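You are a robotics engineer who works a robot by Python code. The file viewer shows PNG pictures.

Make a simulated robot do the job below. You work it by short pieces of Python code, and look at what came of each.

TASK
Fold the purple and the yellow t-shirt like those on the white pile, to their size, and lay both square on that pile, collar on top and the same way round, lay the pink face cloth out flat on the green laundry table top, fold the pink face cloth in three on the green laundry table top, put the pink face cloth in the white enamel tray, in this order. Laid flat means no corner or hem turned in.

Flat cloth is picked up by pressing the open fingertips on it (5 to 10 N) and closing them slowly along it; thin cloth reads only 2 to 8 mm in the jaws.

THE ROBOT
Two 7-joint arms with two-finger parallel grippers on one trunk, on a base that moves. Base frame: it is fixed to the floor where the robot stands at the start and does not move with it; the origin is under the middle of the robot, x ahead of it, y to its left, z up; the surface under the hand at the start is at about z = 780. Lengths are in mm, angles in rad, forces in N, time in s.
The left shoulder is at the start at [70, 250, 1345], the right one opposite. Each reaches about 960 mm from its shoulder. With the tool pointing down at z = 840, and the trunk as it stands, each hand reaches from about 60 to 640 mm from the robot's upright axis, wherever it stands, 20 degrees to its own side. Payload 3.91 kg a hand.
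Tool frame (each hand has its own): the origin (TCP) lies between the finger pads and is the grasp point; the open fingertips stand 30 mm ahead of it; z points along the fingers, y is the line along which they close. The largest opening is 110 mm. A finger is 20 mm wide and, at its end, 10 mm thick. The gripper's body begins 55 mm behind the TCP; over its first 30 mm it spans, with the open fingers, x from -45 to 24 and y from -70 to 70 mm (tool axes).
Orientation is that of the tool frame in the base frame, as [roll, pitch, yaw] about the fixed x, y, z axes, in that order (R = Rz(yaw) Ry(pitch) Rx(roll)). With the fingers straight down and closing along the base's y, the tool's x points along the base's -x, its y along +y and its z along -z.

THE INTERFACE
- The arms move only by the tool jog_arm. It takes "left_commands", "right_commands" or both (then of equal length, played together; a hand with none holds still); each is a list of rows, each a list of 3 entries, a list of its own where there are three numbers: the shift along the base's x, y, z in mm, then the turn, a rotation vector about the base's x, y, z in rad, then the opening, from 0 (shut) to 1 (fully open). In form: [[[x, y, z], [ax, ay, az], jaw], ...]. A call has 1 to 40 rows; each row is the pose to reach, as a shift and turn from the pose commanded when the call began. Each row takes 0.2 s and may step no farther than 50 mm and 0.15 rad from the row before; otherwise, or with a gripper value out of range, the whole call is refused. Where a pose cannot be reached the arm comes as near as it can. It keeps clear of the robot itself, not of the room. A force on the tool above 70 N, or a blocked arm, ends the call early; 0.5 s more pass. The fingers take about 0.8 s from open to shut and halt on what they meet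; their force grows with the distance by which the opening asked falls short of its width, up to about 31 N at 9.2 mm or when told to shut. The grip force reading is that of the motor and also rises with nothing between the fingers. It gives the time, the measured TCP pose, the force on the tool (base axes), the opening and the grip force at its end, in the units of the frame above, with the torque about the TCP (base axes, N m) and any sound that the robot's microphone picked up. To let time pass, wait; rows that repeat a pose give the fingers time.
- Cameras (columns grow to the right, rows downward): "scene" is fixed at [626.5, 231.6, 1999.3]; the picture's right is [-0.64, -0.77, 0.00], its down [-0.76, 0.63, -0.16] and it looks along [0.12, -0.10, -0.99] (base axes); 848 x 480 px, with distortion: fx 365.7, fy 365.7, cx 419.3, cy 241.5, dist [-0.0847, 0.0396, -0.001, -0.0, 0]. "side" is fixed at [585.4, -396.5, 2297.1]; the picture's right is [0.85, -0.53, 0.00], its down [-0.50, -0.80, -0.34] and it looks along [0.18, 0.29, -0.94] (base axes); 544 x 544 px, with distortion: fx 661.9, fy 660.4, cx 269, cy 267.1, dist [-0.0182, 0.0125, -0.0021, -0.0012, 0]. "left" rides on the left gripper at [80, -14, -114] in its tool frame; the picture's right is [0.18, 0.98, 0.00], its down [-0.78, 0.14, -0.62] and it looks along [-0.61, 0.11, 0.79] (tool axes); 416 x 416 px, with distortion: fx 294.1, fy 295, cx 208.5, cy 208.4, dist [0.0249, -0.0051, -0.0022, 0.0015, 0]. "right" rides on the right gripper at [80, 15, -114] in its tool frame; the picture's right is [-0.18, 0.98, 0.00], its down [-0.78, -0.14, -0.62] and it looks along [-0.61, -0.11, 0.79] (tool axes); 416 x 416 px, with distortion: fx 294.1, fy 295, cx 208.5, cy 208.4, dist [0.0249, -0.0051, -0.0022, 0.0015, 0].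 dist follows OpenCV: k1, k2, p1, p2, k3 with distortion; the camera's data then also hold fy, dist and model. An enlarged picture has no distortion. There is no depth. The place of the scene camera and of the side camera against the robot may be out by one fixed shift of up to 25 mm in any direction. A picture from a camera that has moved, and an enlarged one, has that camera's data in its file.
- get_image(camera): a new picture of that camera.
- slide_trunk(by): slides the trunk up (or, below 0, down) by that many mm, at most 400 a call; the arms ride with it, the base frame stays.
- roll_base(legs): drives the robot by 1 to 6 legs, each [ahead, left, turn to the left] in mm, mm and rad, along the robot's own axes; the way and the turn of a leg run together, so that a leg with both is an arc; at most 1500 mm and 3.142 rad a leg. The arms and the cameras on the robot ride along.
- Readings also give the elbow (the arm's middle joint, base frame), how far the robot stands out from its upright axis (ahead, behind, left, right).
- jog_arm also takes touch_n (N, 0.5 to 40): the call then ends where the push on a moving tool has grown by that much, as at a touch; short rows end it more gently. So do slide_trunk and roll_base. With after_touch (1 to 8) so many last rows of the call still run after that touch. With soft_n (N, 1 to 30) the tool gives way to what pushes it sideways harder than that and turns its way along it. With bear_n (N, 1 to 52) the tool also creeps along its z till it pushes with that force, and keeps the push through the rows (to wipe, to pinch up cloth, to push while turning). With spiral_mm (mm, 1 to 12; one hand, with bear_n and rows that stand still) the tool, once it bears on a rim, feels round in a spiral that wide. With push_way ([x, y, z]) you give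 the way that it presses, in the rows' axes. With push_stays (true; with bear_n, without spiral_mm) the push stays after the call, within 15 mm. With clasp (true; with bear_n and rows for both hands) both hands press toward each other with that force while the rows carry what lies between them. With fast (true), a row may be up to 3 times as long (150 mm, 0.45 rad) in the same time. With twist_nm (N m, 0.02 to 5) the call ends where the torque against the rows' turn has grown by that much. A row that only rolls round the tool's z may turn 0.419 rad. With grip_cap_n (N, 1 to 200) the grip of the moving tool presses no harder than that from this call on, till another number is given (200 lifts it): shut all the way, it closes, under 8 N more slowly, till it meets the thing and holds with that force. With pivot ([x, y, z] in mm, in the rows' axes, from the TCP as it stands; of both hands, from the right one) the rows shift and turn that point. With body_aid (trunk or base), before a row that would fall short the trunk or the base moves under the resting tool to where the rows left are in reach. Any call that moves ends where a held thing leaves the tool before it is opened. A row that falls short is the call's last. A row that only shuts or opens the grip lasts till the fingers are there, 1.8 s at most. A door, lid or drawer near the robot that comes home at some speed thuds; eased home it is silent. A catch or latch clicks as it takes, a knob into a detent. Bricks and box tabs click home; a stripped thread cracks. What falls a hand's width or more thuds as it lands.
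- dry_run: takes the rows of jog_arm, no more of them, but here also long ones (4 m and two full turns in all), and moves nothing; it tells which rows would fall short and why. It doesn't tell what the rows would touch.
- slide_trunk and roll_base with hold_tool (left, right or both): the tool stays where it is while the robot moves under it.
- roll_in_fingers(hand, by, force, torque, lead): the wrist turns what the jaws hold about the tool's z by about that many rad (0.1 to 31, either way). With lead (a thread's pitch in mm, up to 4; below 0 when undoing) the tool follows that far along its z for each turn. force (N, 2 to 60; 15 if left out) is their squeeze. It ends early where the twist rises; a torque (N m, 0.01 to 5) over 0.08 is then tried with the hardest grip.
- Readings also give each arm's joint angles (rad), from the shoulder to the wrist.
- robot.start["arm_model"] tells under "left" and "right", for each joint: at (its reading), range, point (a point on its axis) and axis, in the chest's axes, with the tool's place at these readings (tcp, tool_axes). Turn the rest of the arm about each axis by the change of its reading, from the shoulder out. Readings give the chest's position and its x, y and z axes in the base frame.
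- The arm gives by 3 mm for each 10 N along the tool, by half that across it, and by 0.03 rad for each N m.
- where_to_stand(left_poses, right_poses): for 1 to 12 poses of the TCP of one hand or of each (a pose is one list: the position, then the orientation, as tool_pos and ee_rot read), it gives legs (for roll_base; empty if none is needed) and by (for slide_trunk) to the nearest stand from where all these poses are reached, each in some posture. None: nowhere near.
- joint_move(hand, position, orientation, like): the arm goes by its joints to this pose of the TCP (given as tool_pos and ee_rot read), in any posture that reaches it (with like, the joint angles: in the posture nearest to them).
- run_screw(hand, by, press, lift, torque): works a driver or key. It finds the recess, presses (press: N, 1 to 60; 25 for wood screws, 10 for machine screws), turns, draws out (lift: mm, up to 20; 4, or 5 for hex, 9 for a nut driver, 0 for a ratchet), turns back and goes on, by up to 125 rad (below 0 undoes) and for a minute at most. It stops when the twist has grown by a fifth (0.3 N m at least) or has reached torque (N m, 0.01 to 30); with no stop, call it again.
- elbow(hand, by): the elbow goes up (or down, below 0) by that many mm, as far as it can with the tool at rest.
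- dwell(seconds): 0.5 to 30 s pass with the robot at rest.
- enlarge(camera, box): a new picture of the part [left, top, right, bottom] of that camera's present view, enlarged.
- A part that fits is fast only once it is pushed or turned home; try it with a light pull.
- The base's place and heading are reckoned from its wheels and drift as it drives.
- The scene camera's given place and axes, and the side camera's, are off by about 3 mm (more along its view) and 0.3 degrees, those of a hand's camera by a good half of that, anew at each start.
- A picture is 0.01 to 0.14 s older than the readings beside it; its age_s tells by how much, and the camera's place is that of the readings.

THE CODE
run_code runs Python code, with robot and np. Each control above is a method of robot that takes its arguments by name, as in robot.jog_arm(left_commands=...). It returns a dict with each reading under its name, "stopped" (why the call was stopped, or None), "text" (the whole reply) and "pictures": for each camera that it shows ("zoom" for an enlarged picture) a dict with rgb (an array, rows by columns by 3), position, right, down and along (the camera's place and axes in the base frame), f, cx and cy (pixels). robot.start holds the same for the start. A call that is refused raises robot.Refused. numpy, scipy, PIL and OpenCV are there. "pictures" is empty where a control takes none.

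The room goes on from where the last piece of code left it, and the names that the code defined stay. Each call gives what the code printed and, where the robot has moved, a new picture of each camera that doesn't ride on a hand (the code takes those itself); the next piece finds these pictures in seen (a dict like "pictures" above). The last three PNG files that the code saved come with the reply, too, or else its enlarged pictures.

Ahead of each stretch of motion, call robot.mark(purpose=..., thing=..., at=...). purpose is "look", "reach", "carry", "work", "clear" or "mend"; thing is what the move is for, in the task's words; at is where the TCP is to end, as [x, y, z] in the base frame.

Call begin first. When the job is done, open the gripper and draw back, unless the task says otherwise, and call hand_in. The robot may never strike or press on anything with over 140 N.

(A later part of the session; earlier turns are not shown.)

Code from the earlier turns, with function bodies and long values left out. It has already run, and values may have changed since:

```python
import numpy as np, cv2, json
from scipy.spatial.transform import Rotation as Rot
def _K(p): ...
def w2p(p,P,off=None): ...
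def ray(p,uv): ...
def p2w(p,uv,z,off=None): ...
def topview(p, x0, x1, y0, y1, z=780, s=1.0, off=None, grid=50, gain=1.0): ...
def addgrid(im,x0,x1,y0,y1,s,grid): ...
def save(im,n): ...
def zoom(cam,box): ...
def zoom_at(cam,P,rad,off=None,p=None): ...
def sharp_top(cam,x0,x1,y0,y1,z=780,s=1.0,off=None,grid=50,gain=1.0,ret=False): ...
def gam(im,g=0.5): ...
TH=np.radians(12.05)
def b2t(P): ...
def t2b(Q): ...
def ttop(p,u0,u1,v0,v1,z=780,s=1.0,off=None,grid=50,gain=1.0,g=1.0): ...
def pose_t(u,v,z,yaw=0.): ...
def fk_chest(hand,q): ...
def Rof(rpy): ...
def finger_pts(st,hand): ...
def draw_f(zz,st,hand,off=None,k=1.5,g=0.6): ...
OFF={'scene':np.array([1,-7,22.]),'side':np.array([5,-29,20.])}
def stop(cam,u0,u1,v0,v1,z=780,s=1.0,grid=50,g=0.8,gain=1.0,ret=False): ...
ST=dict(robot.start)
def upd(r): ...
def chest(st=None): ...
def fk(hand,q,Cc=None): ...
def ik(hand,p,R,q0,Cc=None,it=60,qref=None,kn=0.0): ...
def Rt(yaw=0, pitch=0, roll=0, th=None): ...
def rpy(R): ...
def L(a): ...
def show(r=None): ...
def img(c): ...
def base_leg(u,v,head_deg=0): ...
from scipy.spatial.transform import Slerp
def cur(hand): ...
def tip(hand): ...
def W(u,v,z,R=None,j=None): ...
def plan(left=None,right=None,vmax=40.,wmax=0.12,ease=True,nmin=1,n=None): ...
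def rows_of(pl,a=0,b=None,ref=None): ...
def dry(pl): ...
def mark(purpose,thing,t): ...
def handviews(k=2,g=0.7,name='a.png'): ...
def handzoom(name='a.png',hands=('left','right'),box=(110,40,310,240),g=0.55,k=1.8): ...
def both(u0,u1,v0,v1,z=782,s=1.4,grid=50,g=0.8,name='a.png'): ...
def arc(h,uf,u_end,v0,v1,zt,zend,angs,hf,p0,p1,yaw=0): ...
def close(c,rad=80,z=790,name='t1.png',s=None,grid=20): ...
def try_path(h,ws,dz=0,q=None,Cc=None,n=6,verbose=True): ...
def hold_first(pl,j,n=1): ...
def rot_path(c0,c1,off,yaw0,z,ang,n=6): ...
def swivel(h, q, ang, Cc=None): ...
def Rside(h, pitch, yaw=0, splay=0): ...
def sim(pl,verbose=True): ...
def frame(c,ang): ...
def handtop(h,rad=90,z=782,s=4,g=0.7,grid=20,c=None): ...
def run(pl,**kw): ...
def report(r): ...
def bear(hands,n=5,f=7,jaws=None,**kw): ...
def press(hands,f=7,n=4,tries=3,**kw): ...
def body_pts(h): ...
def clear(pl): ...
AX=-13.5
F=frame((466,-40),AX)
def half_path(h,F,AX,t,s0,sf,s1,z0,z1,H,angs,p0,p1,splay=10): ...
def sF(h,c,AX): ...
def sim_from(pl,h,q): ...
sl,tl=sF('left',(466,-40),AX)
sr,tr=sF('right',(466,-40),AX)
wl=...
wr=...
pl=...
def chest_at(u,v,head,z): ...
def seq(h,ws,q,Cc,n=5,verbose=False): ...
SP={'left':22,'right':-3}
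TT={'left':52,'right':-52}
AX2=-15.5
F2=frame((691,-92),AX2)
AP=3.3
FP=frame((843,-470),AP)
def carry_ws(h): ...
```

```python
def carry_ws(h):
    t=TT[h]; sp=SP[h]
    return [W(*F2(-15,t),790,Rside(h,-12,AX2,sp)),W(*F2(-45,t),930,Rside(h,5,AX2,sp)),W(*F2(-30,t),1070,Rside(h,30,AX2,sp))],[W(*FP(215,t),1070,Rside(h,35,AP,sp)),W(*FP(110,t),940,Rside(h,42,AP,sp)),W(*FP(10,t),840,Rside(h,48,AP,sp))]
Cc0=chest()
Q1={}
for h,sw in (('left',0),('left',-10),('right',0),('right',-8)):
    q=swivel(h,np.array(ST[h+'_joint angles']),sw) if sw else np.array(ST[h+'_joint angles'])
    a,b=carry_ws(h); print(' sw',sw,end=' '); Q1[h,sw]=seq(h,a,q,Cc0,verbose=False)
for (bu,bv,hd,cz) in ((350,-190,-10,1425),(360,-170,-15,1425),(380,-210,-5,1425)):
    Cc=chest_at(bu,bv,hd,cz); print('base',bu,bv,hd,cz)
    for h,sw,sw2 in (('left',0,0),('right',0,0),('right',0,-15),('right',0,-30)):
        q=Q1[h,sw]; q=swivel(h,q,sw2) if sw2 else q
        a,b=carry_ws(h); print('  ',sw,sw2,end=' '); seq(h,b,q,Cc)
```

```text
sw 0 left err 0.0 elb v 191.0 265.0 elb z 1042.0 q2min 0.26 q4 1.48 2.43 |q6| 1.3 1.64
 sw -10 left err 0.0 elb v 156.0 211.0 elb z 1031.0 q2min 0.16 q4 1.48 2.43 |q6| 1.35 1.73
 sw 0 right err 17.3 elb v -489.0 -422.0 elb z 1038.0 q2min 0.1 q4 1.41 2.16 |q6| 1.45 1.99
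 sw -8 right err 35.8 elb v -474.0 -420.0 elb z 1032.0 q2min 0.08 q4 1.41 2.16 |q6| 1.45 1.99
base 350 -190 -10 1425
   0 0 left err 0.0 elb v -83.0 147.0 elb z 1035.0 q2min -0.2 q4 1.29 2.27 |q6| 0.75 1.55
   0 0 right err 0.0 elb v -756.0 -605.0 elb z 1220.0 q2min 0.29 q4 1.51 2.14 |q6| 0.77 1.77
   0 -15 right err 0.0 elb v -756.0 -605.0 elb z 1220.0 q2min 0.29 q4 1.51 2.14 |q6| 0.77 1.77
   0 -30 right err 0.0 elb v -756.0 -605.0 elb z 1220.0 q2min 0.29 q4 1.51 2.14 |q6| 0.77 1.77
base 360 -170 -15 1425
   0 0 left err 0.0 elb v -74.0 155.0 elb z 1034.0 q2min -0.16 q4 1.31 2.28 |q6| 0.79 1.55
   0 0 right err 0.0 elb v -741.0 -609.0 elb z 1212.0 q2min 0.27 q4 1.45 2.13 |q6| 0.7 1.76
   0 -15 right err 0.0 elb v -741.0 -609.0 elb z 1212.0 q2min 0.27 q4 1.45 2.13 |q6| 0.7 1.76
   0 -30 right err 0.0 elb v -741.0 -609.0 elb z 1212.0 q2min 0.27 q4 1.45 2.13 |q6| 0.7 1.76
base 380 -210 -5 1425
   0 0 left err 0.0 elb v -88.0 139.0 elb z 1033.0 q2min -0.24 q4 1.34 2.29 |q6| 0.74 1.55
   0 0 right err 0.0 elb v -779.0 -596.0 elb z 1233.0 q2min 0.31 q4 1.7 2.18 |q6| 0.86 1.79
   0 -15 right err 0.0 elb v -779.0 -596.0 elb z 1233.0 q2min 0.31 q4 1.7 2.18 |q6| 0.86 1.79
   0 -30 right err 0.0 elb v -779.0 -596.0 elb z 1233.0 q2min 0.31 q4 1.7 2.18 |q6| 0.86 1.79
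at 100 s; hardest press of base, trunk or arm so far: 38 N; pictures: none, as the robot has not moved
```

```python
def carry_ws(h):
    t=TT[h]; sp=SP[h]
    return [W(*F2(-15,t),790,Rside(h,-12,AX2,sp)),W(*F2(-30,t),880,Rside(h,12,AX2,sp)),W(*F2(-20,t),980,Rside(h,32,AX2,sp)),W(*F2(20,t),1075,Rside(h,42,AX2,sp))],[W(*FP(215,t),1070,Rside(h,42,AP,sp)),W(*FP(110,t),940,Rside(h,45,AP,sp)),W(*FP(10,t),840,Rside(h,48,AP,sp))]
C,c=chest(); Cc0=(C,c+np.array([0,0,70.]))
Q1={}
for h,sw in (('left',0),('right',0),('right',-8)):
    q=swivel(h,np.array(ST[h+'_joint angles']),sw) if sw else np.array(ST[h+'_joint angles'])
    a,b=carry_ws(h); print(' sw',sw,end=' '); Q1[h,sw]=seq(h,a,q,Cc0,verbose=False); print(Q1[h,sw].round(2))
for (bu,bv,hd,cz) in ((350,-190,-10,1495),(360,-170,-15,1495),(360,-200,-20,1495)):
    Cc=chest_at(bu,bv,hd,cz); print('base',bu,bv,hd,cz)
    for h,sw,sw2 in (('left',0,0),('left',0,10),('right',0,0),('right',0,-15),('right',0,-30)):
        q=Q1[h,sw]; q=swivel(h,q,sw2) if sw2 else q
        a,b=carry_ws(h); print('  ',sw,sw2,end=' '); seq(h,b,q,Cc)
```

```text
sw 0 left err 0.0 elb v 175.0 264.0 elb z 1109.0 q2min 0.22 q4 1.24 2.22 |q6| 1.05 1.44
[-0.16  0.44 -0.38  2.22  0.54 -1.09 -1.42]
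 sw 0 right err 3.0 elb v -488.0 -420.0 elb z 1108.0 q2min 0.09 q4 1.18 2.0 |q6| 1.41 1.99
[ 0.44  0.17 -1.36  2.   -0.28 -1.99 -0.07]
 sw -8 right err 0.0 elb v -473.0 -405.0 elb z 1101.0 q2min 0.05 q4 1.18 2.0 |q6| 1.41 1.96
[ 0.35  0.15 -1.28  2.   -0.38 -1.96 -0.17]
base 350 -190 -10 1495
   0 0 left err 0.0 elb v -102.0 144.0 elb z 1101.0 q2min -0.34 q4 1.03 2.1 |q6| 0.44 1.16
   0 10 left err 0.0 elb v -79.0 182.0 elb z 1110.0 q2min -0.27 q4 1.03 2.1 |q6| 0.52 1.13
   0 0 right err 0.0 elb v -704.0 -582.0 elb z 1163.0 q2min 0.31 q4 1.45 2.0 |q6| 0.53 1.8
   0 -15 right err 0.0 elb v -672.0 -540.0 elb z 1124.0 q2min 0.23 q4 1.45 2.0 |q6| 0.48 1.74
   0 -30 right err 0.0 elb v -627.0 -484.0 elb z 1101.0 q2min 0.11 q4 1.45 2.0 |q6| 0.46 1.65
base 360 -170 -15 1495
   0 0 left err 0.0 elb v -92.0 155.0 elb z 1100.0 q2min -0.33 q4 1.05 2.1 |q6| 0.48 1.16
   0 10 left err 0.0 elb v -69.0 191.0 elb z 1111.0 q2min -0.25 q4 1.05 2.1 |q6| 0.57 1.13
   0 0 right err 0.0 elb v -684.0 -573.0 elb z 1163.0 q2min 0.3 q4 1.4 1.99 |q6| 0.48 1.79
   0 -15 right err 0.0 elb v -651.0 -526.0 elb z 1124.0 q2min 0.21 q4 1.4 1.99 |q6| 0.45 1.73
   0 -30 right err 0.0 elb v -607.0 -466.0 elb z 1102.0 q2min 0.09 q4 1.4 1.99 |q6| 0.44 1.65
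base 360 -200 -20 1495
   0 0 left err 0.0 elb v -98.0 123.0 elb z 1102.0 q2min -0.28 q4 1.21 2.12 |q6| 0.46 1.15
   0 10 left err 0.0 elb v -71.0 157.0 elb z 1101.0 q2min -0.18 q4 1.21 2.12 |q6| 0.56 1.13
   0 0 right err 0.0 elb v -686.0 -603.0 elb z 1158.0 q2min 0.26 q4 1.32 1.95 |q6| 0.51 1.79
   0 -15 right err 0.0 elb v -652.0 -553.0 elb z 1123.0 q2min 0.18 q4 1.32 1.95 |q6| 0.48 1.73
   0 -30 right err 0.0 elb v -608.0 -490.0 elb z 1102.0 q2min 0.06 q4 1.32 1.95 |q6| 0.47 1.64
at 100 s; hardest press of base, trunk or arm so far: 38 N; pictures: none, as the robot has not moved
```

```python
mark('clear','purple t-shirt',[558,-3,915])
r=upd(robot.slide_trunk(by=70)); report(r)
mark('reach','purple t-shirt',[*F2(-15,52),815])
pl=plan(left=[W(*F2(-40,52),865,Rside('left',-6,AX2,20),46),W(*F2(-15,52),828,Rside('left',-12,AX2,22),46)],right=[W(*F2(-40,-52),860,Rside('right',-6,AX2,0),46),W(*F2(-15,-52),823,Rside('right',-12,AX2,-3),46)],vmax=35); res=sim(pl); clear(pl); t=dry(pl)
if 'every' in t:
    run(pl); show()
    save(np.hstack([handtop('left',z=796),handtop('right',z=792)]),'t2.png'); both(400,800,-250,150,z=792,s=1.8,name='t1.png')
```

```text
sim left n 6 err [0.02 0.  ] elbow v 184.0 258.0 z 1110.0 wrist u< 749.0 v 30.0 42.0 q2min 0.24 q4min 1.39 |q6| 1.27 1.54 qend [ 0.14  0.24 -0.52  1.39  0.7  -1.53 -1.39]
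 sim right n 6 err [0.02 0.  ] elbow v -492.0 -432.0 z 1108.0 wrist u< 706.0 v -139.0 -138.0 q2min 0.12 q4min 1.31 |q6| 1.43 1.54 qend [ 0.34  0.12 -1.06  1.31  0.53 -1.51 -0.36]
  arms min axis distance 138.0
  body left zmin 882.0 u max 820.0 v -71.0 126.0
  body right zmin 889.0 u max 774.0 v -232.0 -65.0
 dry: every row is in reach
L tip [689.5 -38.5 828.9] z [-0.29 -0.31 -0.91] y [ 0.94 -0.27 -0.21] w 47.8 F [ 0.1 -0.3  0. ] g 0.1 elb [ 425.  183. 1111.] q [ 0.14  0.24 -0.52  1.4   0.7  -1.54 -1.39]
R tip [ 661.5 -138.   823.4] z [-0.21  0.01 -0.98] y [-0.94  0.26  0.21] w 45.1 F [0.  0.1 0.1] g 0.0 elb [ 493. -433. 1121.] q [ 0.33  0.12 -1.05  1.32  0.53 -1.52 -0.37]
t 103.8 base [ 284. -152.] 0.0 chest z 1495.4 stopped None
at 104 s; hardest press of base, trunk or arm so far: 38 N; pictures: scene, side, t2.png, t1.png
```

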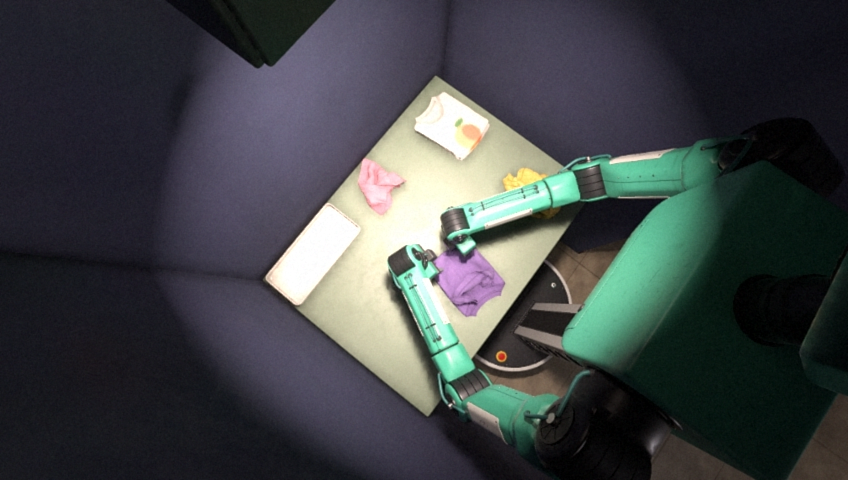

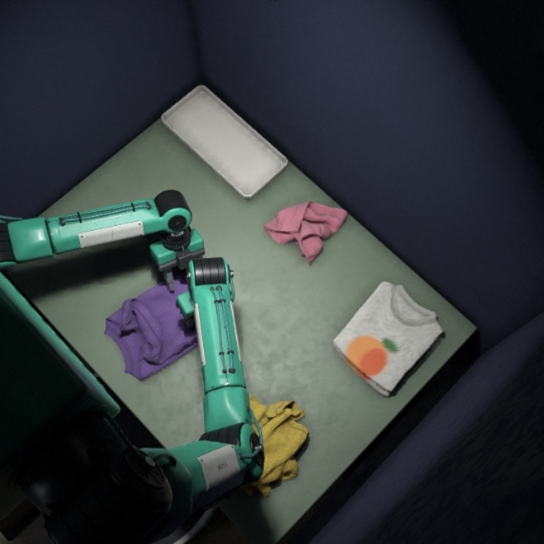

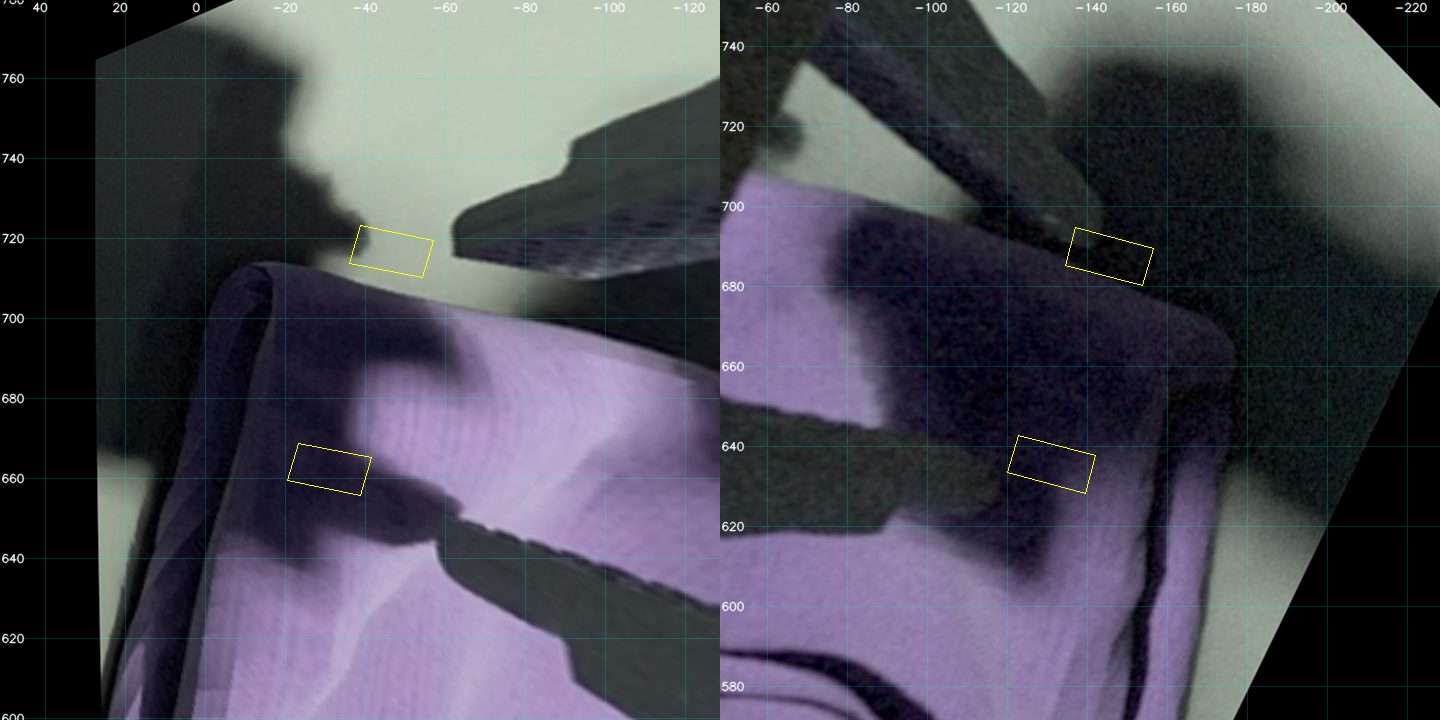

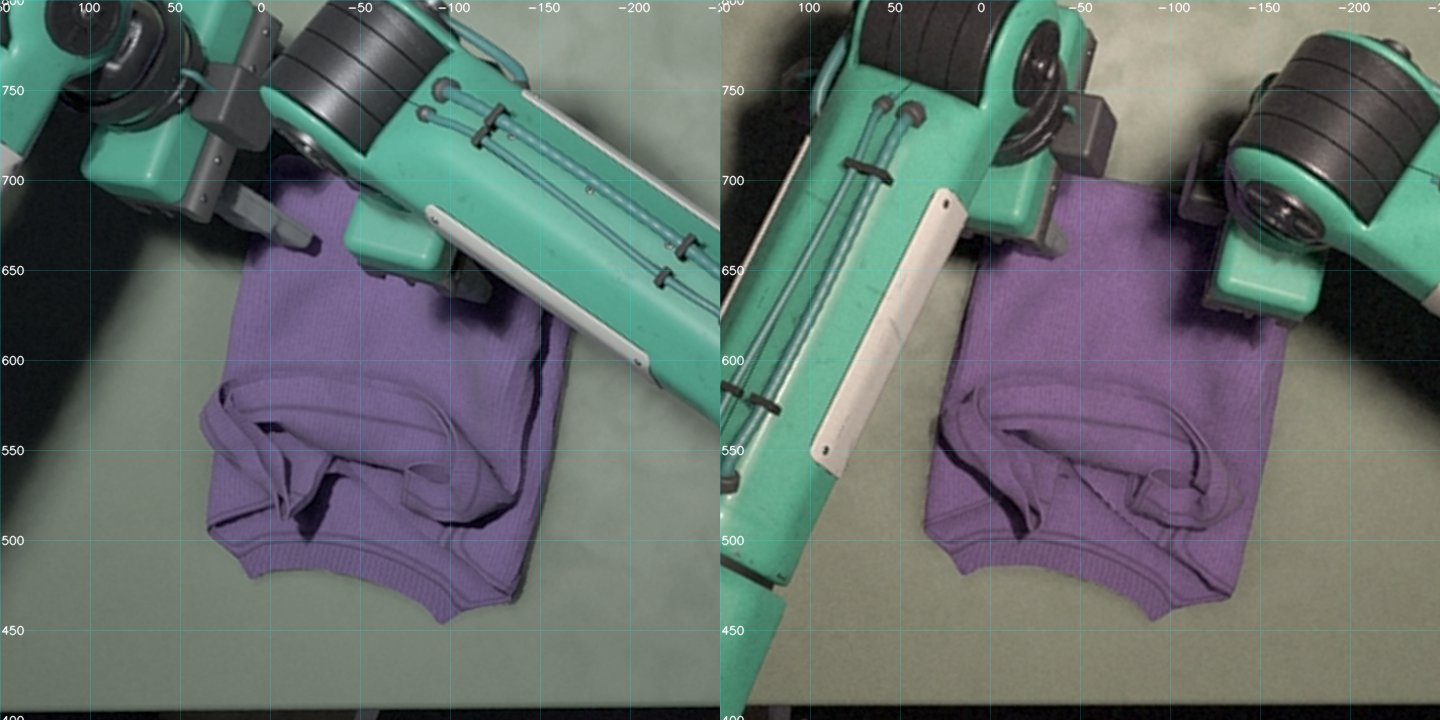

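```python
pl=plan(left=[W(689,-38.5,798)],right=[W(665,-140,790)],vmax=15); run(pl)
press(['left','right']); show()
handzoom(name='t1.png',box=(60,0,356,296),g=0.5)
```

```text
L tip [689.6 -37.5 793.4] z [-0.29 -0.31 -0.91] y [ 0.94 -0.27 -0.21] w 47.4 F [-1.   0.8  8.2] g 0.0 elb [ 432.  175. 1111.] q [ 0.15  0.22 -0.54  1.27  0.69 -1.45 -1.45]
R tip [ 665.1 -140.4  785. ] z [-0.21  0.01 -0.98] y [-0.94  0.26  0.21] w 44.9 F [-0.3 -0.9  7.1] g 0.0 elb [ 494. -420. 1121.] q [ 0.33  0.08 -1.05  1.18  0.52 -1.41 -0.42]
t 106.0 base [ 284. -152.] 0.0 chest z 1495.5 stopped None
at 106 s; hardest press of base, trunk or arm so far: 38 N; pictures: scene, side, t1.png
```

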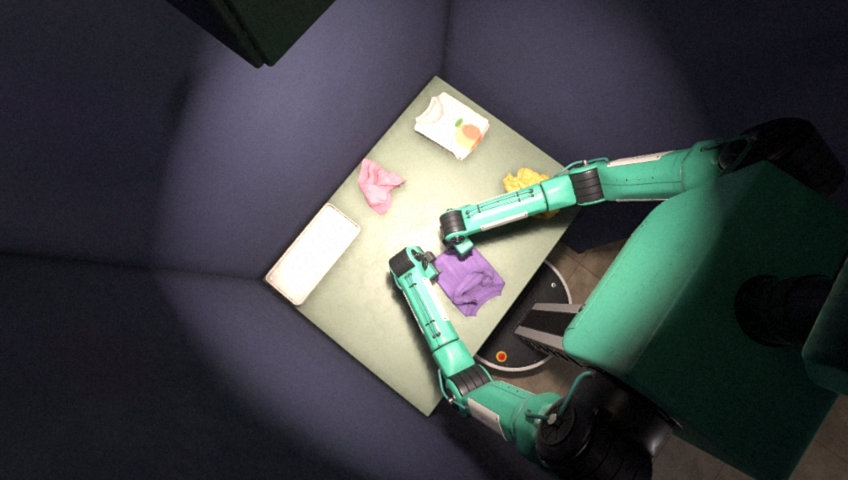

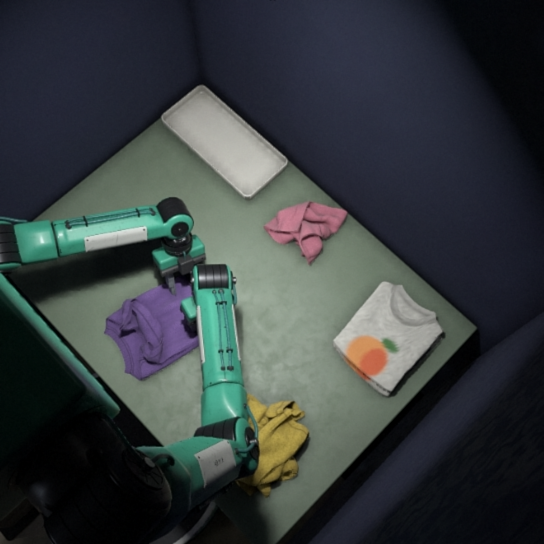

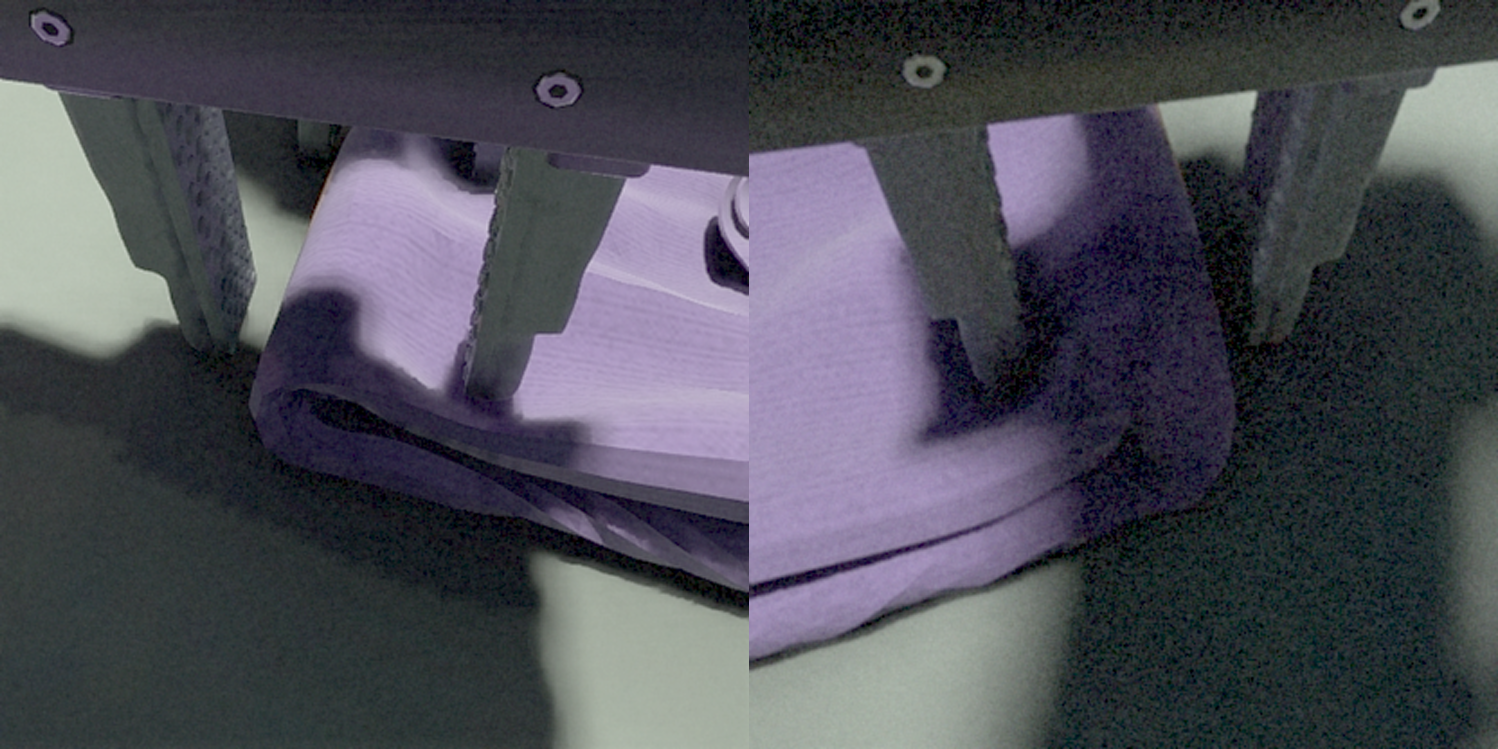

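```python
mark('reach','purple t-shirt',[689,-38,820])
r=bear(['left','right'],jaws=[34,22,10,0,0],push_way=[0,0,-1]); show()
handzoom(name='t1.png',box=(80,10,336,266),g=0.45)
```

```text
L tip [689.8 -38.  793.1] z [-0.3  -0.31 -0.91] y [ 0.94 -0.27 -0.22] w 8.7 F [-1.1 -1.5  6.1] g 17.9 elb [ 434.  173. 1111.] q [ 0.16  0.22 -0.54  1.26  0.69 -1.46 -1.44]
R tip [ 666.1 -138.9  785.1] z [-0.22  0.01 -0.98] y [-0.94  0.26  0.21] w 9.0 F [-0.1  1.9  7.8] g 18.6 elb [ 497. -417. 1121.] q [ 0.34  0.08 -1.05  1.17  0.52 -1.42 -0.42]
t 109.2 base [ 284. -152.] 0.0 chest z 1495.2 stopped None
at 109 s; hardest press of base, trunk or arm so far: 38 N; pictures: scene, side, t1.png
```

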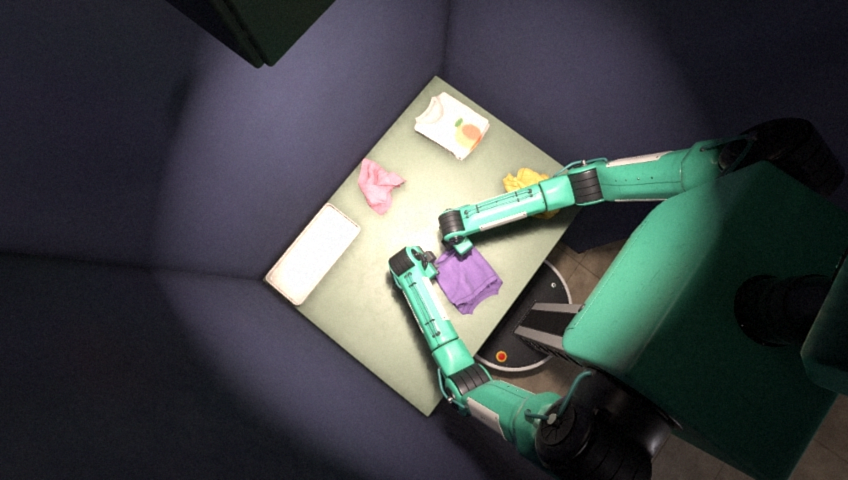

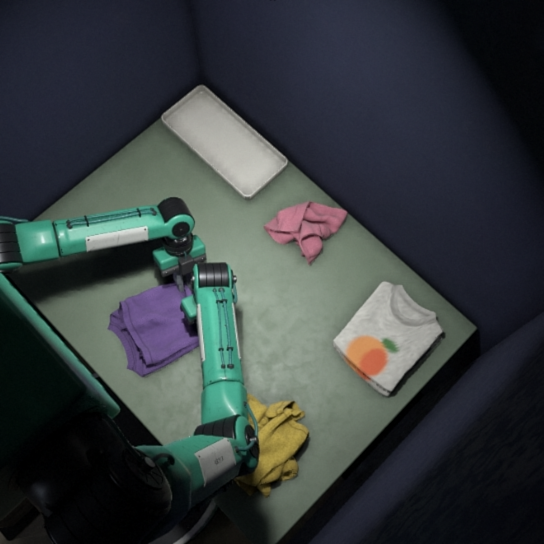

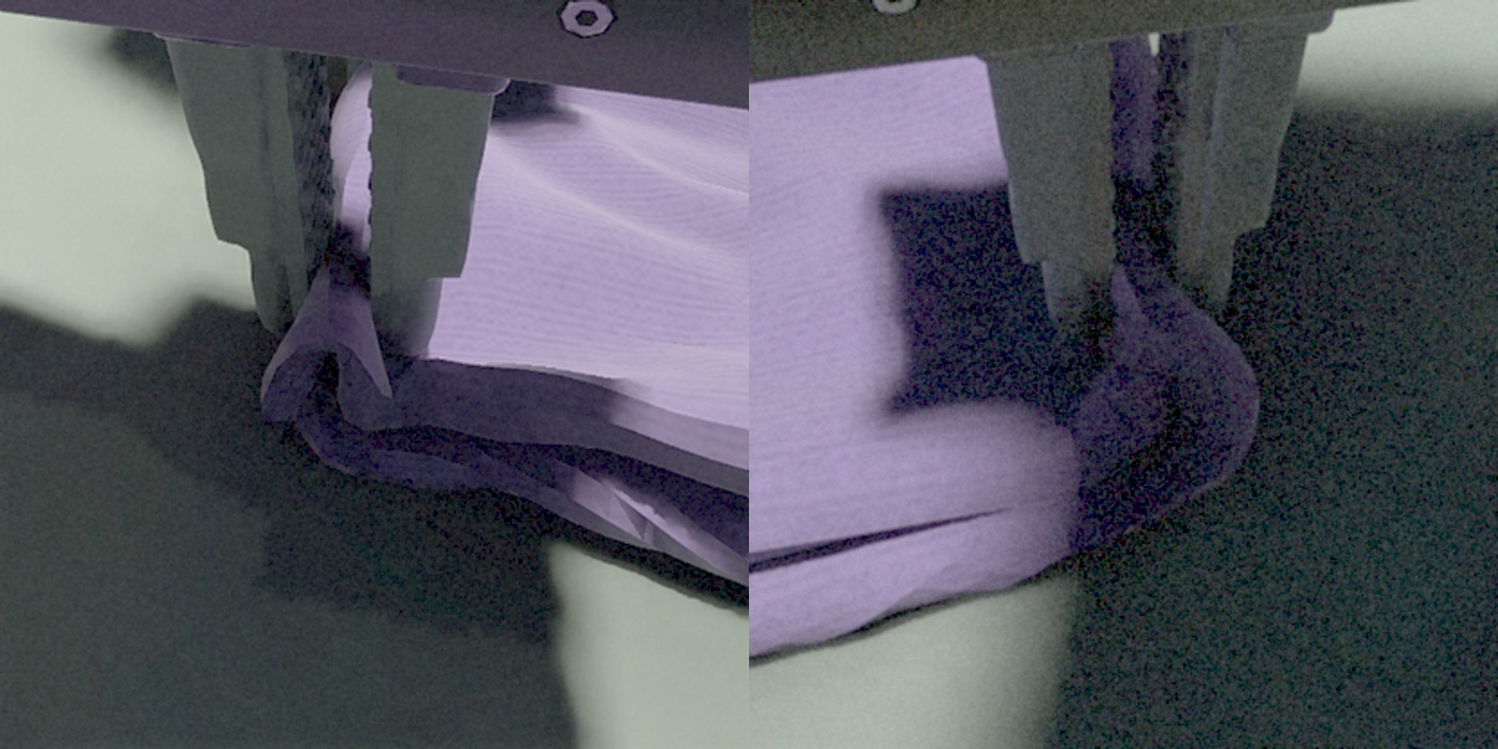

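```python
def pair(c,z,ang,pitch,dz=None):
    Fx=frame(c,ang); o={}
    for h in ('left','right'):
        o[h]=W(*Fx(0,TT[h]),z+ZO[h],Rside(h,pitch,ang,SP[h]))
    return o
def pplan(ps,**kw): return plan(left=[p['left'] for p in ps],right=[p['right'] for p in ps],**kw)
ZO={'left':4,'right':-4}
c0=(tip('left')+tip('right'))/2; print(c0,np.linalg.norm((tip('left')-tip('right'))[:2]))
pl=pplan([pair((672,-88),830,-14,-2),pair((665,-95),900,-13,16),pair((680,-125),985,-12,33),pair((735,-185),1062,-10,42)],vmax=30); res=sim(pl); clear(pl); t=dry(pl)
mark('carry','purple t-shirt',[735,-185,1080])
if 'every' in t:
    run(pl); show()
    handviews(name='t1.png',k=1.8,g=0.55)
```

```text
[677.95658886 -88.47564568 789.13498066] 103.59840726366386
 sim left n 14 err [0.01 0.  ] elbow v 165.0 235.0 z 1101.0 wrist u< 744.0 v -29.0 48.0 q2min 0.2 q4min 1.32 |q6| 1.08 1.45 qend [-0.1   0.2  -0.53  2.14  0.22 -1.14 -1.3 ]
 sim right n 14 err [0.02 0.  ] elbow v -558.0 -422.0 z 1118.0 wrist u< 702.0 v -199.0 -121.0 q2min 0.09 q4min 1.22 |q6| 1.43 1.8 qend [ 0.42  0.45 -1.29  2.13 -0.21 -1.78 -0.14]
  arms min axis distance 138.0
  body left zmin 857.0 u max 812.0 v -141.0 119.0
  body right zmin 862.0 u max 769.0 v -309.0 -61.0
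 dry: every row is in reach
L tip [ 742.9 -133.8 1063.9] z [ 0.55 -0.48 -0.69] y [ 0.73 -0.13  0.67] w 7.6 F [-0.7 -1.1  0.1] g 14.9 elb [ 327.  167. 1102.] q [-0.11  0.2  -0.53  2.14  0.22 -1.13 -1.31]
R tip [ 724.5 -237.6 1055.2] z [ 0.65 -0.17 -0.74] y [-0.73  0.13 -0.67] w 7.6 F [0.5 0.9 0.2] g 15.1 elb [ 508. -559. 1159.] q [ 0.41  0.45 -1.29  2.13 -0.23 -1.78 -0.14]
t 115.2 base [ 284. -152.] 0.0 chest z 1494.9 stopped None
at 115 s; hardest press of base, trunk or arm so far: 38 N; pictures: scene, side, t1.png
```

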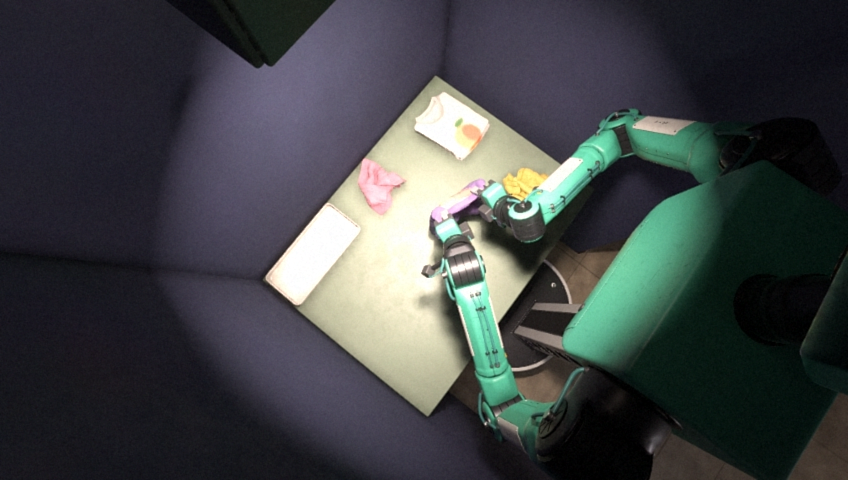

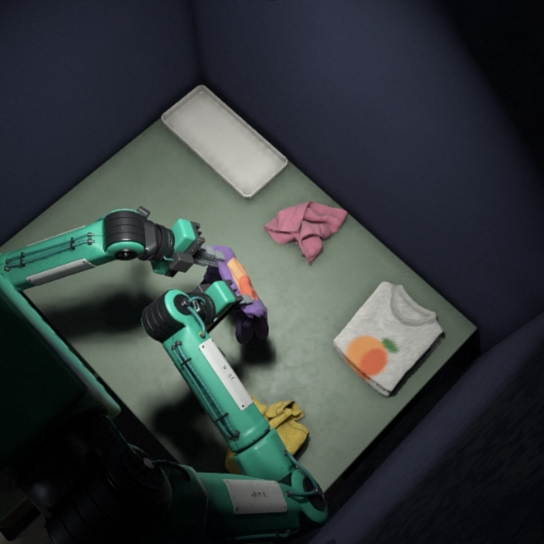

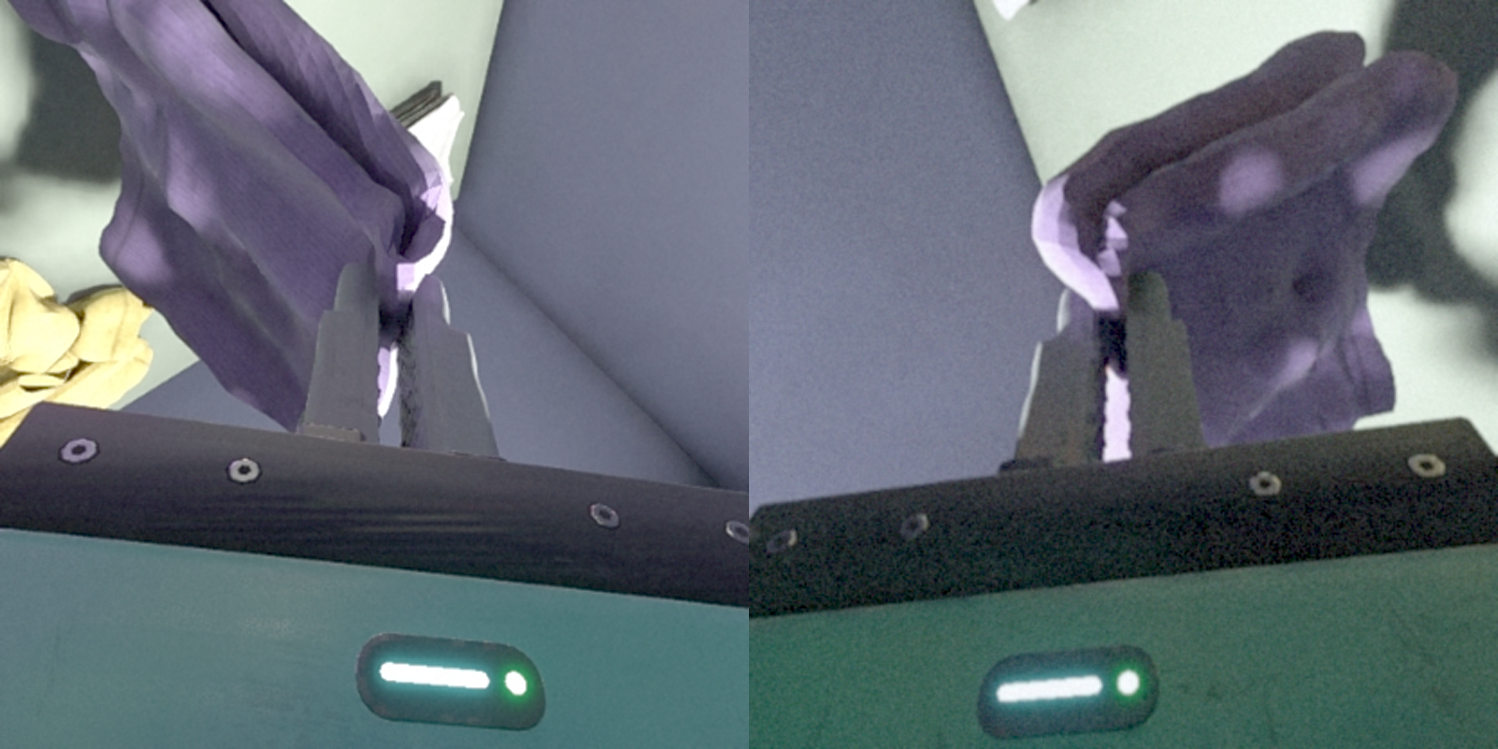

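```python
def look3(P,rad,name='t1.png',g=0.55,k=1.4):
    a=zoom_at('side',t2b(P),rad,OFF['side']); b=zoom_at('scene',t2b(P),rad,OFF['scene'])
    A=cv2.resize(gam(a['rgb'],g),None,fx=k,fy=k,interpolation=cv2.INTER_CUBIC); B=b['rgb']; w=B.shape[1]; hh=B.shape[0]
    x0=max(0,(w-int(hh*1.1))//2); B=B[:,x0:w-x0]; kb=A.shape[0]/hh
    B=cv2.resize(gam(B,g),(int(B.shape[1]*kb),A.shape[0]),interpolation=cv2.INTER_CUBIC)
    save(np.hstack([A,B]),name)
    return dict(side=(a,k,0,0),scene=(b,kb,x0,A.shape[1]))
def px_ray(LK,cam,xy):
    p,k,x0,ox=LK[cam]; uv=[(xy[0]-ox+.5)/k-.5+x0,(xy[1]+.5)/k-.5]
    return np.array(p['position'])+OFF[cam],ray(p,[uv])[0]
def tri(rays):
    A=np.zeros((3,3));b=np.zeros(3)
    for o,d in rays: M=np.eye(3)-np.outer(d,d); A+=M; b+=M@o
    P=np.linalg.solve(A,b); return b2t(P).round(1),round(max(np.linalg.norm(np.cross(P-o,d)) for o,d in rays),1)
LK=look3([750,-190,950],150)
```

```text
at 116 s; hardest press of base, trunk or arm so far: 38 N; pictures: t1.png
```

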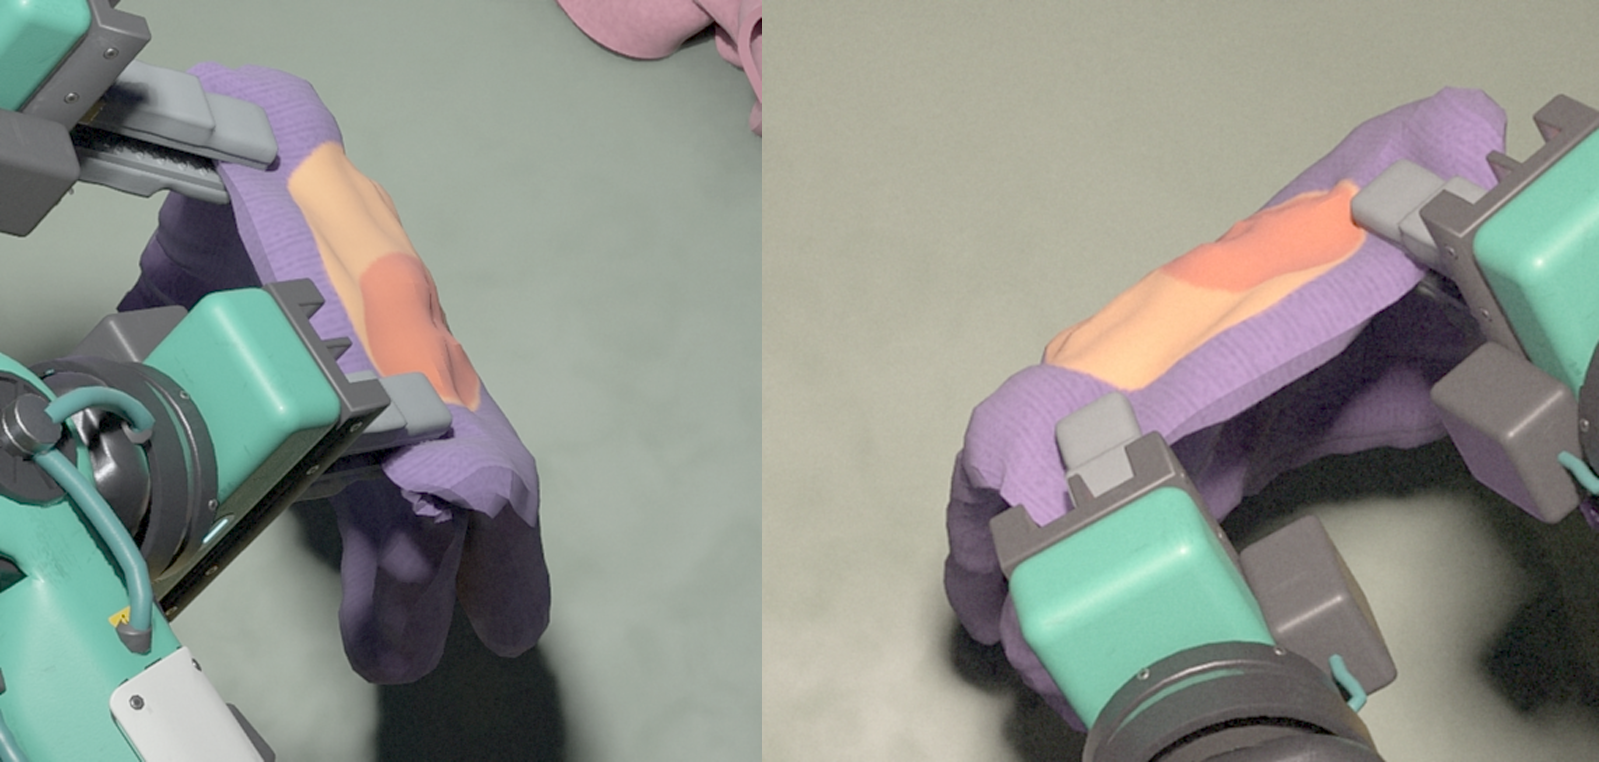

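```python
def check(pl,q2lim=None,verbose=True):
    res=sim(pl,verbose); ok=True
    for h,(E,Q,err) in res.items():
        tcp,rr,jj=pl[h]; P=b2t(tcp[:,None]+np.einsum('nij,kj->nki',rr,body_pts(h)))
        msg=[]
        if E[:,3,1].max()>296 or E[:,3,1].min()<-562: msg.append('elbow-wall')
        if E[:,5,1].max()>300 or E[:,5,1].min()<-568 or E[:,5,0].max()>1055: msg.append('wrist-wall')
        if P[...,1].max()>362 or P[...,1].min()<-627 or P[...,0].max()>1118: msg.append('body-wall')
        if P[P[...,0]>400][:,2].min(initial=1e4)<797: msg.append('body-table')
        if E[:,3,2].min()<890: msg.append('elbow-low')
        if err[:,0].max()>3 or err[:,1].max()>0.02: msg.append('reach')
        if q2lim is not None and Q[:,1].min()<q2lim: msg.append('chest')
        if verbose: print('  body',h,'zmin',P[...,2].min().round(),'u<',P[...,0].max().round(),'v',P[...,1].min().round(),P[...,1].max().round(),msg)
        ok&=not msg
    return ok
def go(pl,force=False,verbose=True,**kw):
    ok=check(pl,-0.08 if 'bear_n' in kw else None,verbose); t=dry(pl)
    if (ok or force) and 'every' in t:
        r=run(pl,**kw); show(); return r
    print('NOT RUN')
FPc=lambda s: FP(s,0)
lay=[pair(FPc(205),1060,AP,42),pair(FPc(95),940,AP,45),pair(FPc(5),835,AP,50)]
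qr=np.array(ST['right_joint angles']); qlf=np.array(ST['left_joint angles'])
for sw in (-30,-40,-50):
    q=swivel('right',qr,sw); print(sw,b2t(fk('right',q)[2][3]).round(),(fk('right',q)[2][3]-fk('right',qr)[2][3])[2].round(1),q.round(2))
for (bu,bv,hd) in ((370,-170,-15),(380,-150,-22),(390,-180,-18)):
    Cc=chest_at(bu,bv,hd,1495); print('base',bu,bv,hd)
    for sw in (0,15): print('  ',sw,end=' '); seq('left',[p['left'] for p in lay],swivel('left',qlf,sw) if sw else qlf,Cc)
    for sw in (-30,-40,-50): print('  ',sw,end=' '); seq('right',[p['right'] for p in lay],swivel('right',qr,sw),Cc)
```

```text
-30 [ 366. -482. 1103.] -56.8 [-0.    0.24 -0.86  2.13 -0.51 -1.6  -0.58]
-40 [ 325. -443. 1098.] -61.8 [-0.11  0.13 -0.75  2.13 -0.58 -1.52 -0.72]
-50 [ 288. -400. 1100.] -59.5 [-0.2   0.02 -0.64  2.13 -0.65 -1.43 -0.85]
base 370 -170 -15
   0 left err 0.0 elb v -96.0 81.0 elb z 1096.0 q2min -0.35 q4 1.06 2.02 |q6| 0.46 1.14
   15 left err 0.0 elb v -55.0 134.0 elb z 1107.0 q2min -0.22 q4 1.06 2.02 |q6| 0.62 1.12
   -30 right err 0.0 elb v -619.0 -534.0 elb z 1111.0 q2min 0.28 q4 1.4 2.06 |q6| 0.37 1.5
   -40 right err 0.0 elb v -587.0 -486.0 elb z 1099.0 q2min 0.17 q4 1.4 2.06 |q6| 0.36 1.45
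   -50 right err 0.0 elb v -552.0 -435.0 elb z 1095.0 q2min 0.06 q4 1.4 2.06 |q6| 0.37 1.39
base 380 -150 -22
   0 left err 0.0 elb v -86.0 88.0 elb z 1096.0 q2min -0.33 q4 1.1 2.04 |q6| 0.52 1.14
   15 left err 0.0 elb v -44.0 134.0 elb z 1104.0 q2min -0.19 q4 1.1 2.04 |q6| 0.68 1.13
   -30 right err 0.0 elb v -592.0 -510.0 elb z 1110.0 q2min 0.26 q4 1.34 2.04 |q6| 0.34 1.5
   -40 right err 0.0 elb v -561.0 -460.0 elb z 1099.0 q2min 0.16 q4 1.34 2.04 |q6| 0.35 1.44
   -50 right err 0.0 elb v -529.0 -408.0 elb z 1095.0 q2min 0.04 q4 1.34 2.04 |q6| 0.36 1.38
base 390 -180 -18
   0 left err 0.0 elb v -96.0 70.0 elb z 1096.0 q2min -0.33 q4 1.15 2.04 |q6| 0.46 1.14
   15 left err 0.0 elb v -51.0 120.0 elb z 1102.0 q2min -0.17 q4 1.15 2.04 |q6| 0.64 1.13
   -30 right err 0.0 elb v -622.0 -541.0 elb z 1110.0 q2min 0.27 q4 1.42 2.05 |q6| 0.38 1.51
   -40 right err 0.0 elb v -589.0 -492.0 elb z 1099.0 q2min 0.16 q4 1.42 2.05 |q6| 0.37 1.45
   -50 right err 0.0 elb v -554.0 -441.0 elb z 1095.0 q2min 0.05 q4 1.42 2.05 |q6| 0.37 1.39
at 116 s; hardest press of base, trunk or arm so far: 38 N; pictures: none, as the robot has not moved
```

```python
qr2=swivel('right',qr,-43)
for (bu,bv,hd) in ((380,-150,-22),(385,-135,-28),(390,-120,-25),(380,-160,-30)):
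    Cc=chest_at(bu,bv,hd,1495); print('base',bu,bv,hd)
    for sw in (25,35): print('  ',sw,end=' '); seq('left',[p['left'] for p in lay],swivel('left',qlf,sw),Cc)
    print('     ',end=' '); seq('right',[p['right'] for p in lay],qr2,Cc)
for sw in (25,35):
    q=swivel('left',qlf,sw); print(sw,b2t(fk('left',q)[2][3]).round(),(fk('left',q)[2][3]-fk('left',qlf)[2][3])[2].round(1))
```

```text
base 380 -150 -22
   25 left err 0.0 elb v -18.0 157.0 elb z 1103.0 q2min -0.11 q4 1.1 2.04 |q6| 0.78 1.14
   35 left err 0.0 elb v -8.0 173.0 elb z 1107.0 q2min -0.05 q4 1.1 2.04 |q6| 0.87 1.14
      right err 0.0 elb v -552.0 -445.0 elb z 1097.0 q2min 0.12 q4 1.34 2.04 |q6| 0.35 1.43
base 385 -135 -28
   25 left err 0.0 elb v -11.0 149.0 elb z 1101.0 q2min -0.08 q4 1.13 2.05 |q6| 0.83 1.17
   35 left err 0.0 elb v -3.0 160.0 elb z 1105.0 q2min -0.01 q4 1.13 2.05 |q6| 0.93 1.18
      right err 0.0 elb v -530.0 -422.0 elb z 1097.0 q2min 0.1 q4 1.25 2.02 |q6| 0.34 1.42
base 390 -120 -25
   25 left err 0.0 elb v -13.0 171.0 elb z 1106.0 q2min -0.14 q4 1.05 2.04 |q6| 0.83 1.15
   35 left err 0.0 elb v -6.0 185.0 elb z 1110.0 q2min -0.08 q4 1.05 2.04 |q6| 0.91 1.16
      right err 0.0 elb v -531.0 -414.0 elb z 1097.0 q2min 0.12 q4 1.3 2.04 |q6| 0.33 1.42
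base 380 -160 -30
   25 left err 0.0 elb v -11.0 122.0 elb z 1097.0 q2min -0.02 q4 1.23 2.07 |q6| 0.82 1.18
   35 left err 0.0 elb v -2.0 132.0 elb z 1101.0 q2min 0.06 q4 1.23 2.07 |q6| 0.93 1.19
      right err 0.0 elb v -537.0 -440.0 elb z 1096.0 q2min 0.03 q4 1.21 2.01 |q6| 0.36 1.43
25 [ 414.  271. 1140.] 37.8
35 [ 455.  300. 1166.] 63.7
at 116 s; hardest press of base, trunk or arm so far: 38 N; pictures: none, as the robot has not moved
```

```python
mark('carry','purple t-shirt',[*FP(5,0),855])
r=upd(robot.elbow(hand='right',by=-62)); report(r); show()
r=upd(robot.roll_base(legs=[base_leg(385,-140,-28)])); report(r); show()
```

```text
L tip [ 742.2 -132.9 1064.3] z [ 0.55 -0.48 -0.69] y [ 0.73 -0.13  0.67] w 7.6 F [-0.5 -0.4 -0.1] g 14.9 elb [ 327.  167. 1102.] q [-0.11  0.2  -0.53  2.14  0.22 -1.13 -1.31]
R tip [ 724.2 -237.  1055.2] z [ 0.65 -0.17 -0.74] y [-0.73  0.13 -0.67] w 7.6 F [ 0.4  0.5 -0.1] g 14.9 elb [ 359. -473. 1101.] q [-0.03  0.21 -0.83  2.13 -0.52 -1.59 -0.62]
t 117.4 base [ 284. -152.] 0.0 chest z 1495.0 stopped None
L tip [ 797.5 -343.6 1063.5] z [ 0.25 -0.68 -0.69] y [ 0.58 -0.46  0.67] w 7.6 F [-0.6 -0.3  0.1] g 14.6 elb [ 576.  119. 1102.] q [-0.11  0.2  -0.53  2.14  0.22 -1.13 -1.31]
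R tip [ 731.  -426.5 1054.5] z [ 0.49 -0.46 -0.74] y [-0.58  0.46 -0.67] w 7.6 F [0.6 0.3 0.2] g 14.9 elb [ 297. -459. 1101.] q [-0.02  0.22 -0.83  2.13 -0.52 -1.59 -0.61]
t 119.7 base [ 383. -142.] -28.4 chest z 1495.1 stopped None
at 120 s; hardest press of base, trunk or arm so far: 38 N; pictures: scene, side
```

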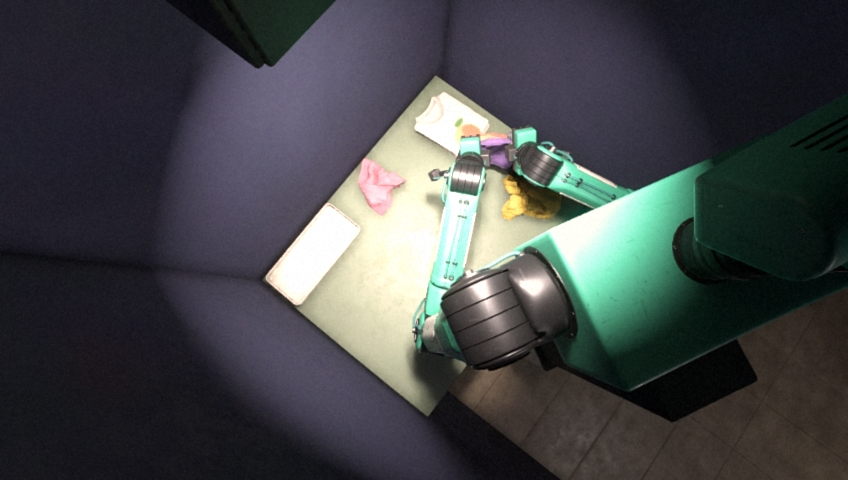

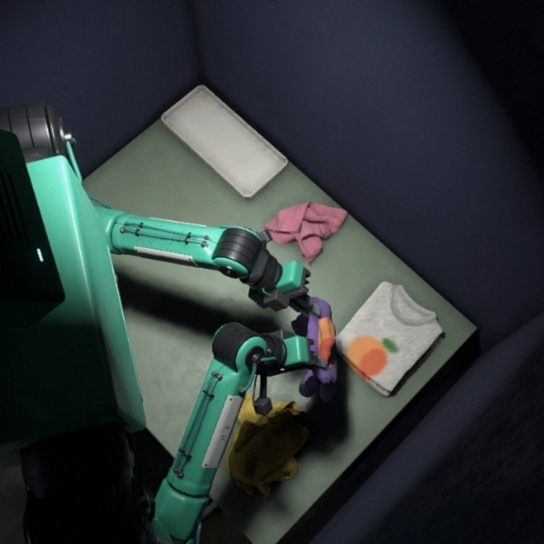

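```python
def fcheck(name='t1.png',hands=('left','right'),rad=110):
    P=t2b(np.mean([tip(h) for h in hands],0)); ims=[]
    for cam in ('side','scene'):
        zz=zoom_at(cam,P,rad,OFF[cam]); k=760/zz['rgb'].shape[0]
        im=cv2.resize(gam(zz['rgb'],0.6),None,fx=k,fy=k,interpolation=cv2.INTER_CUBIC)
        for h in hands:
            for q in finger_pts(ST,h):
                uv=(w2p(zz,q,OFF[cam])+.5)*k-.5; cv2.polylines(im,[np.round(uv*16).astype(np.int32)],True,(255,255,0),1,cv2.LINE_AA,4)
        x0=max(0,(im.shape[1]-820)//2); ims.append(im[:760,x0:im.shape[1]-x0])
    save(np.hstack(ims),name)
fcheck()
pl=pplan([pair((900,-440),1068,-14,42),pair(FPc(205),1065,AP,42)]+lay[1:],vmax=35); check(pl); dry(pl)
```

```text
sim left n 23 err [0.02 0.  ] elbow v -80.0 112.0 z 1095.0 wrist u< 900.0 v -343.0 -197.0 q2min -0.3 q4min 1.18 |q6| 0.55 1.17 qend [-0.09 -0.3  -0.36  1.18 -1.24 -0.55 -0.1 ]
 sim right n 23 err [0.01 0.  ] elbow v -564.0 -465.0 z 1102.0 wrist u< 900.0 v -518.0 -332.0 q2min 0.15 q4min 1.27 |q6| 0.34 1.57 qend [ 0.18  0.34 -0.75  1.28  0.17 -0.34 -1.33]
  arms min axis distance 137.0
  body left zmin 830.0 u< 1047.0 v -434.0 -125.0 []
  body right zmin 830.0 u< 1046.0 v -618.0 -263.0 ['elbow-wall']
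 dry: every row is in reach
at 122 s; hardest press of base, trunk or arm so far: 38 N; pictures: scene, side, t1.png
```

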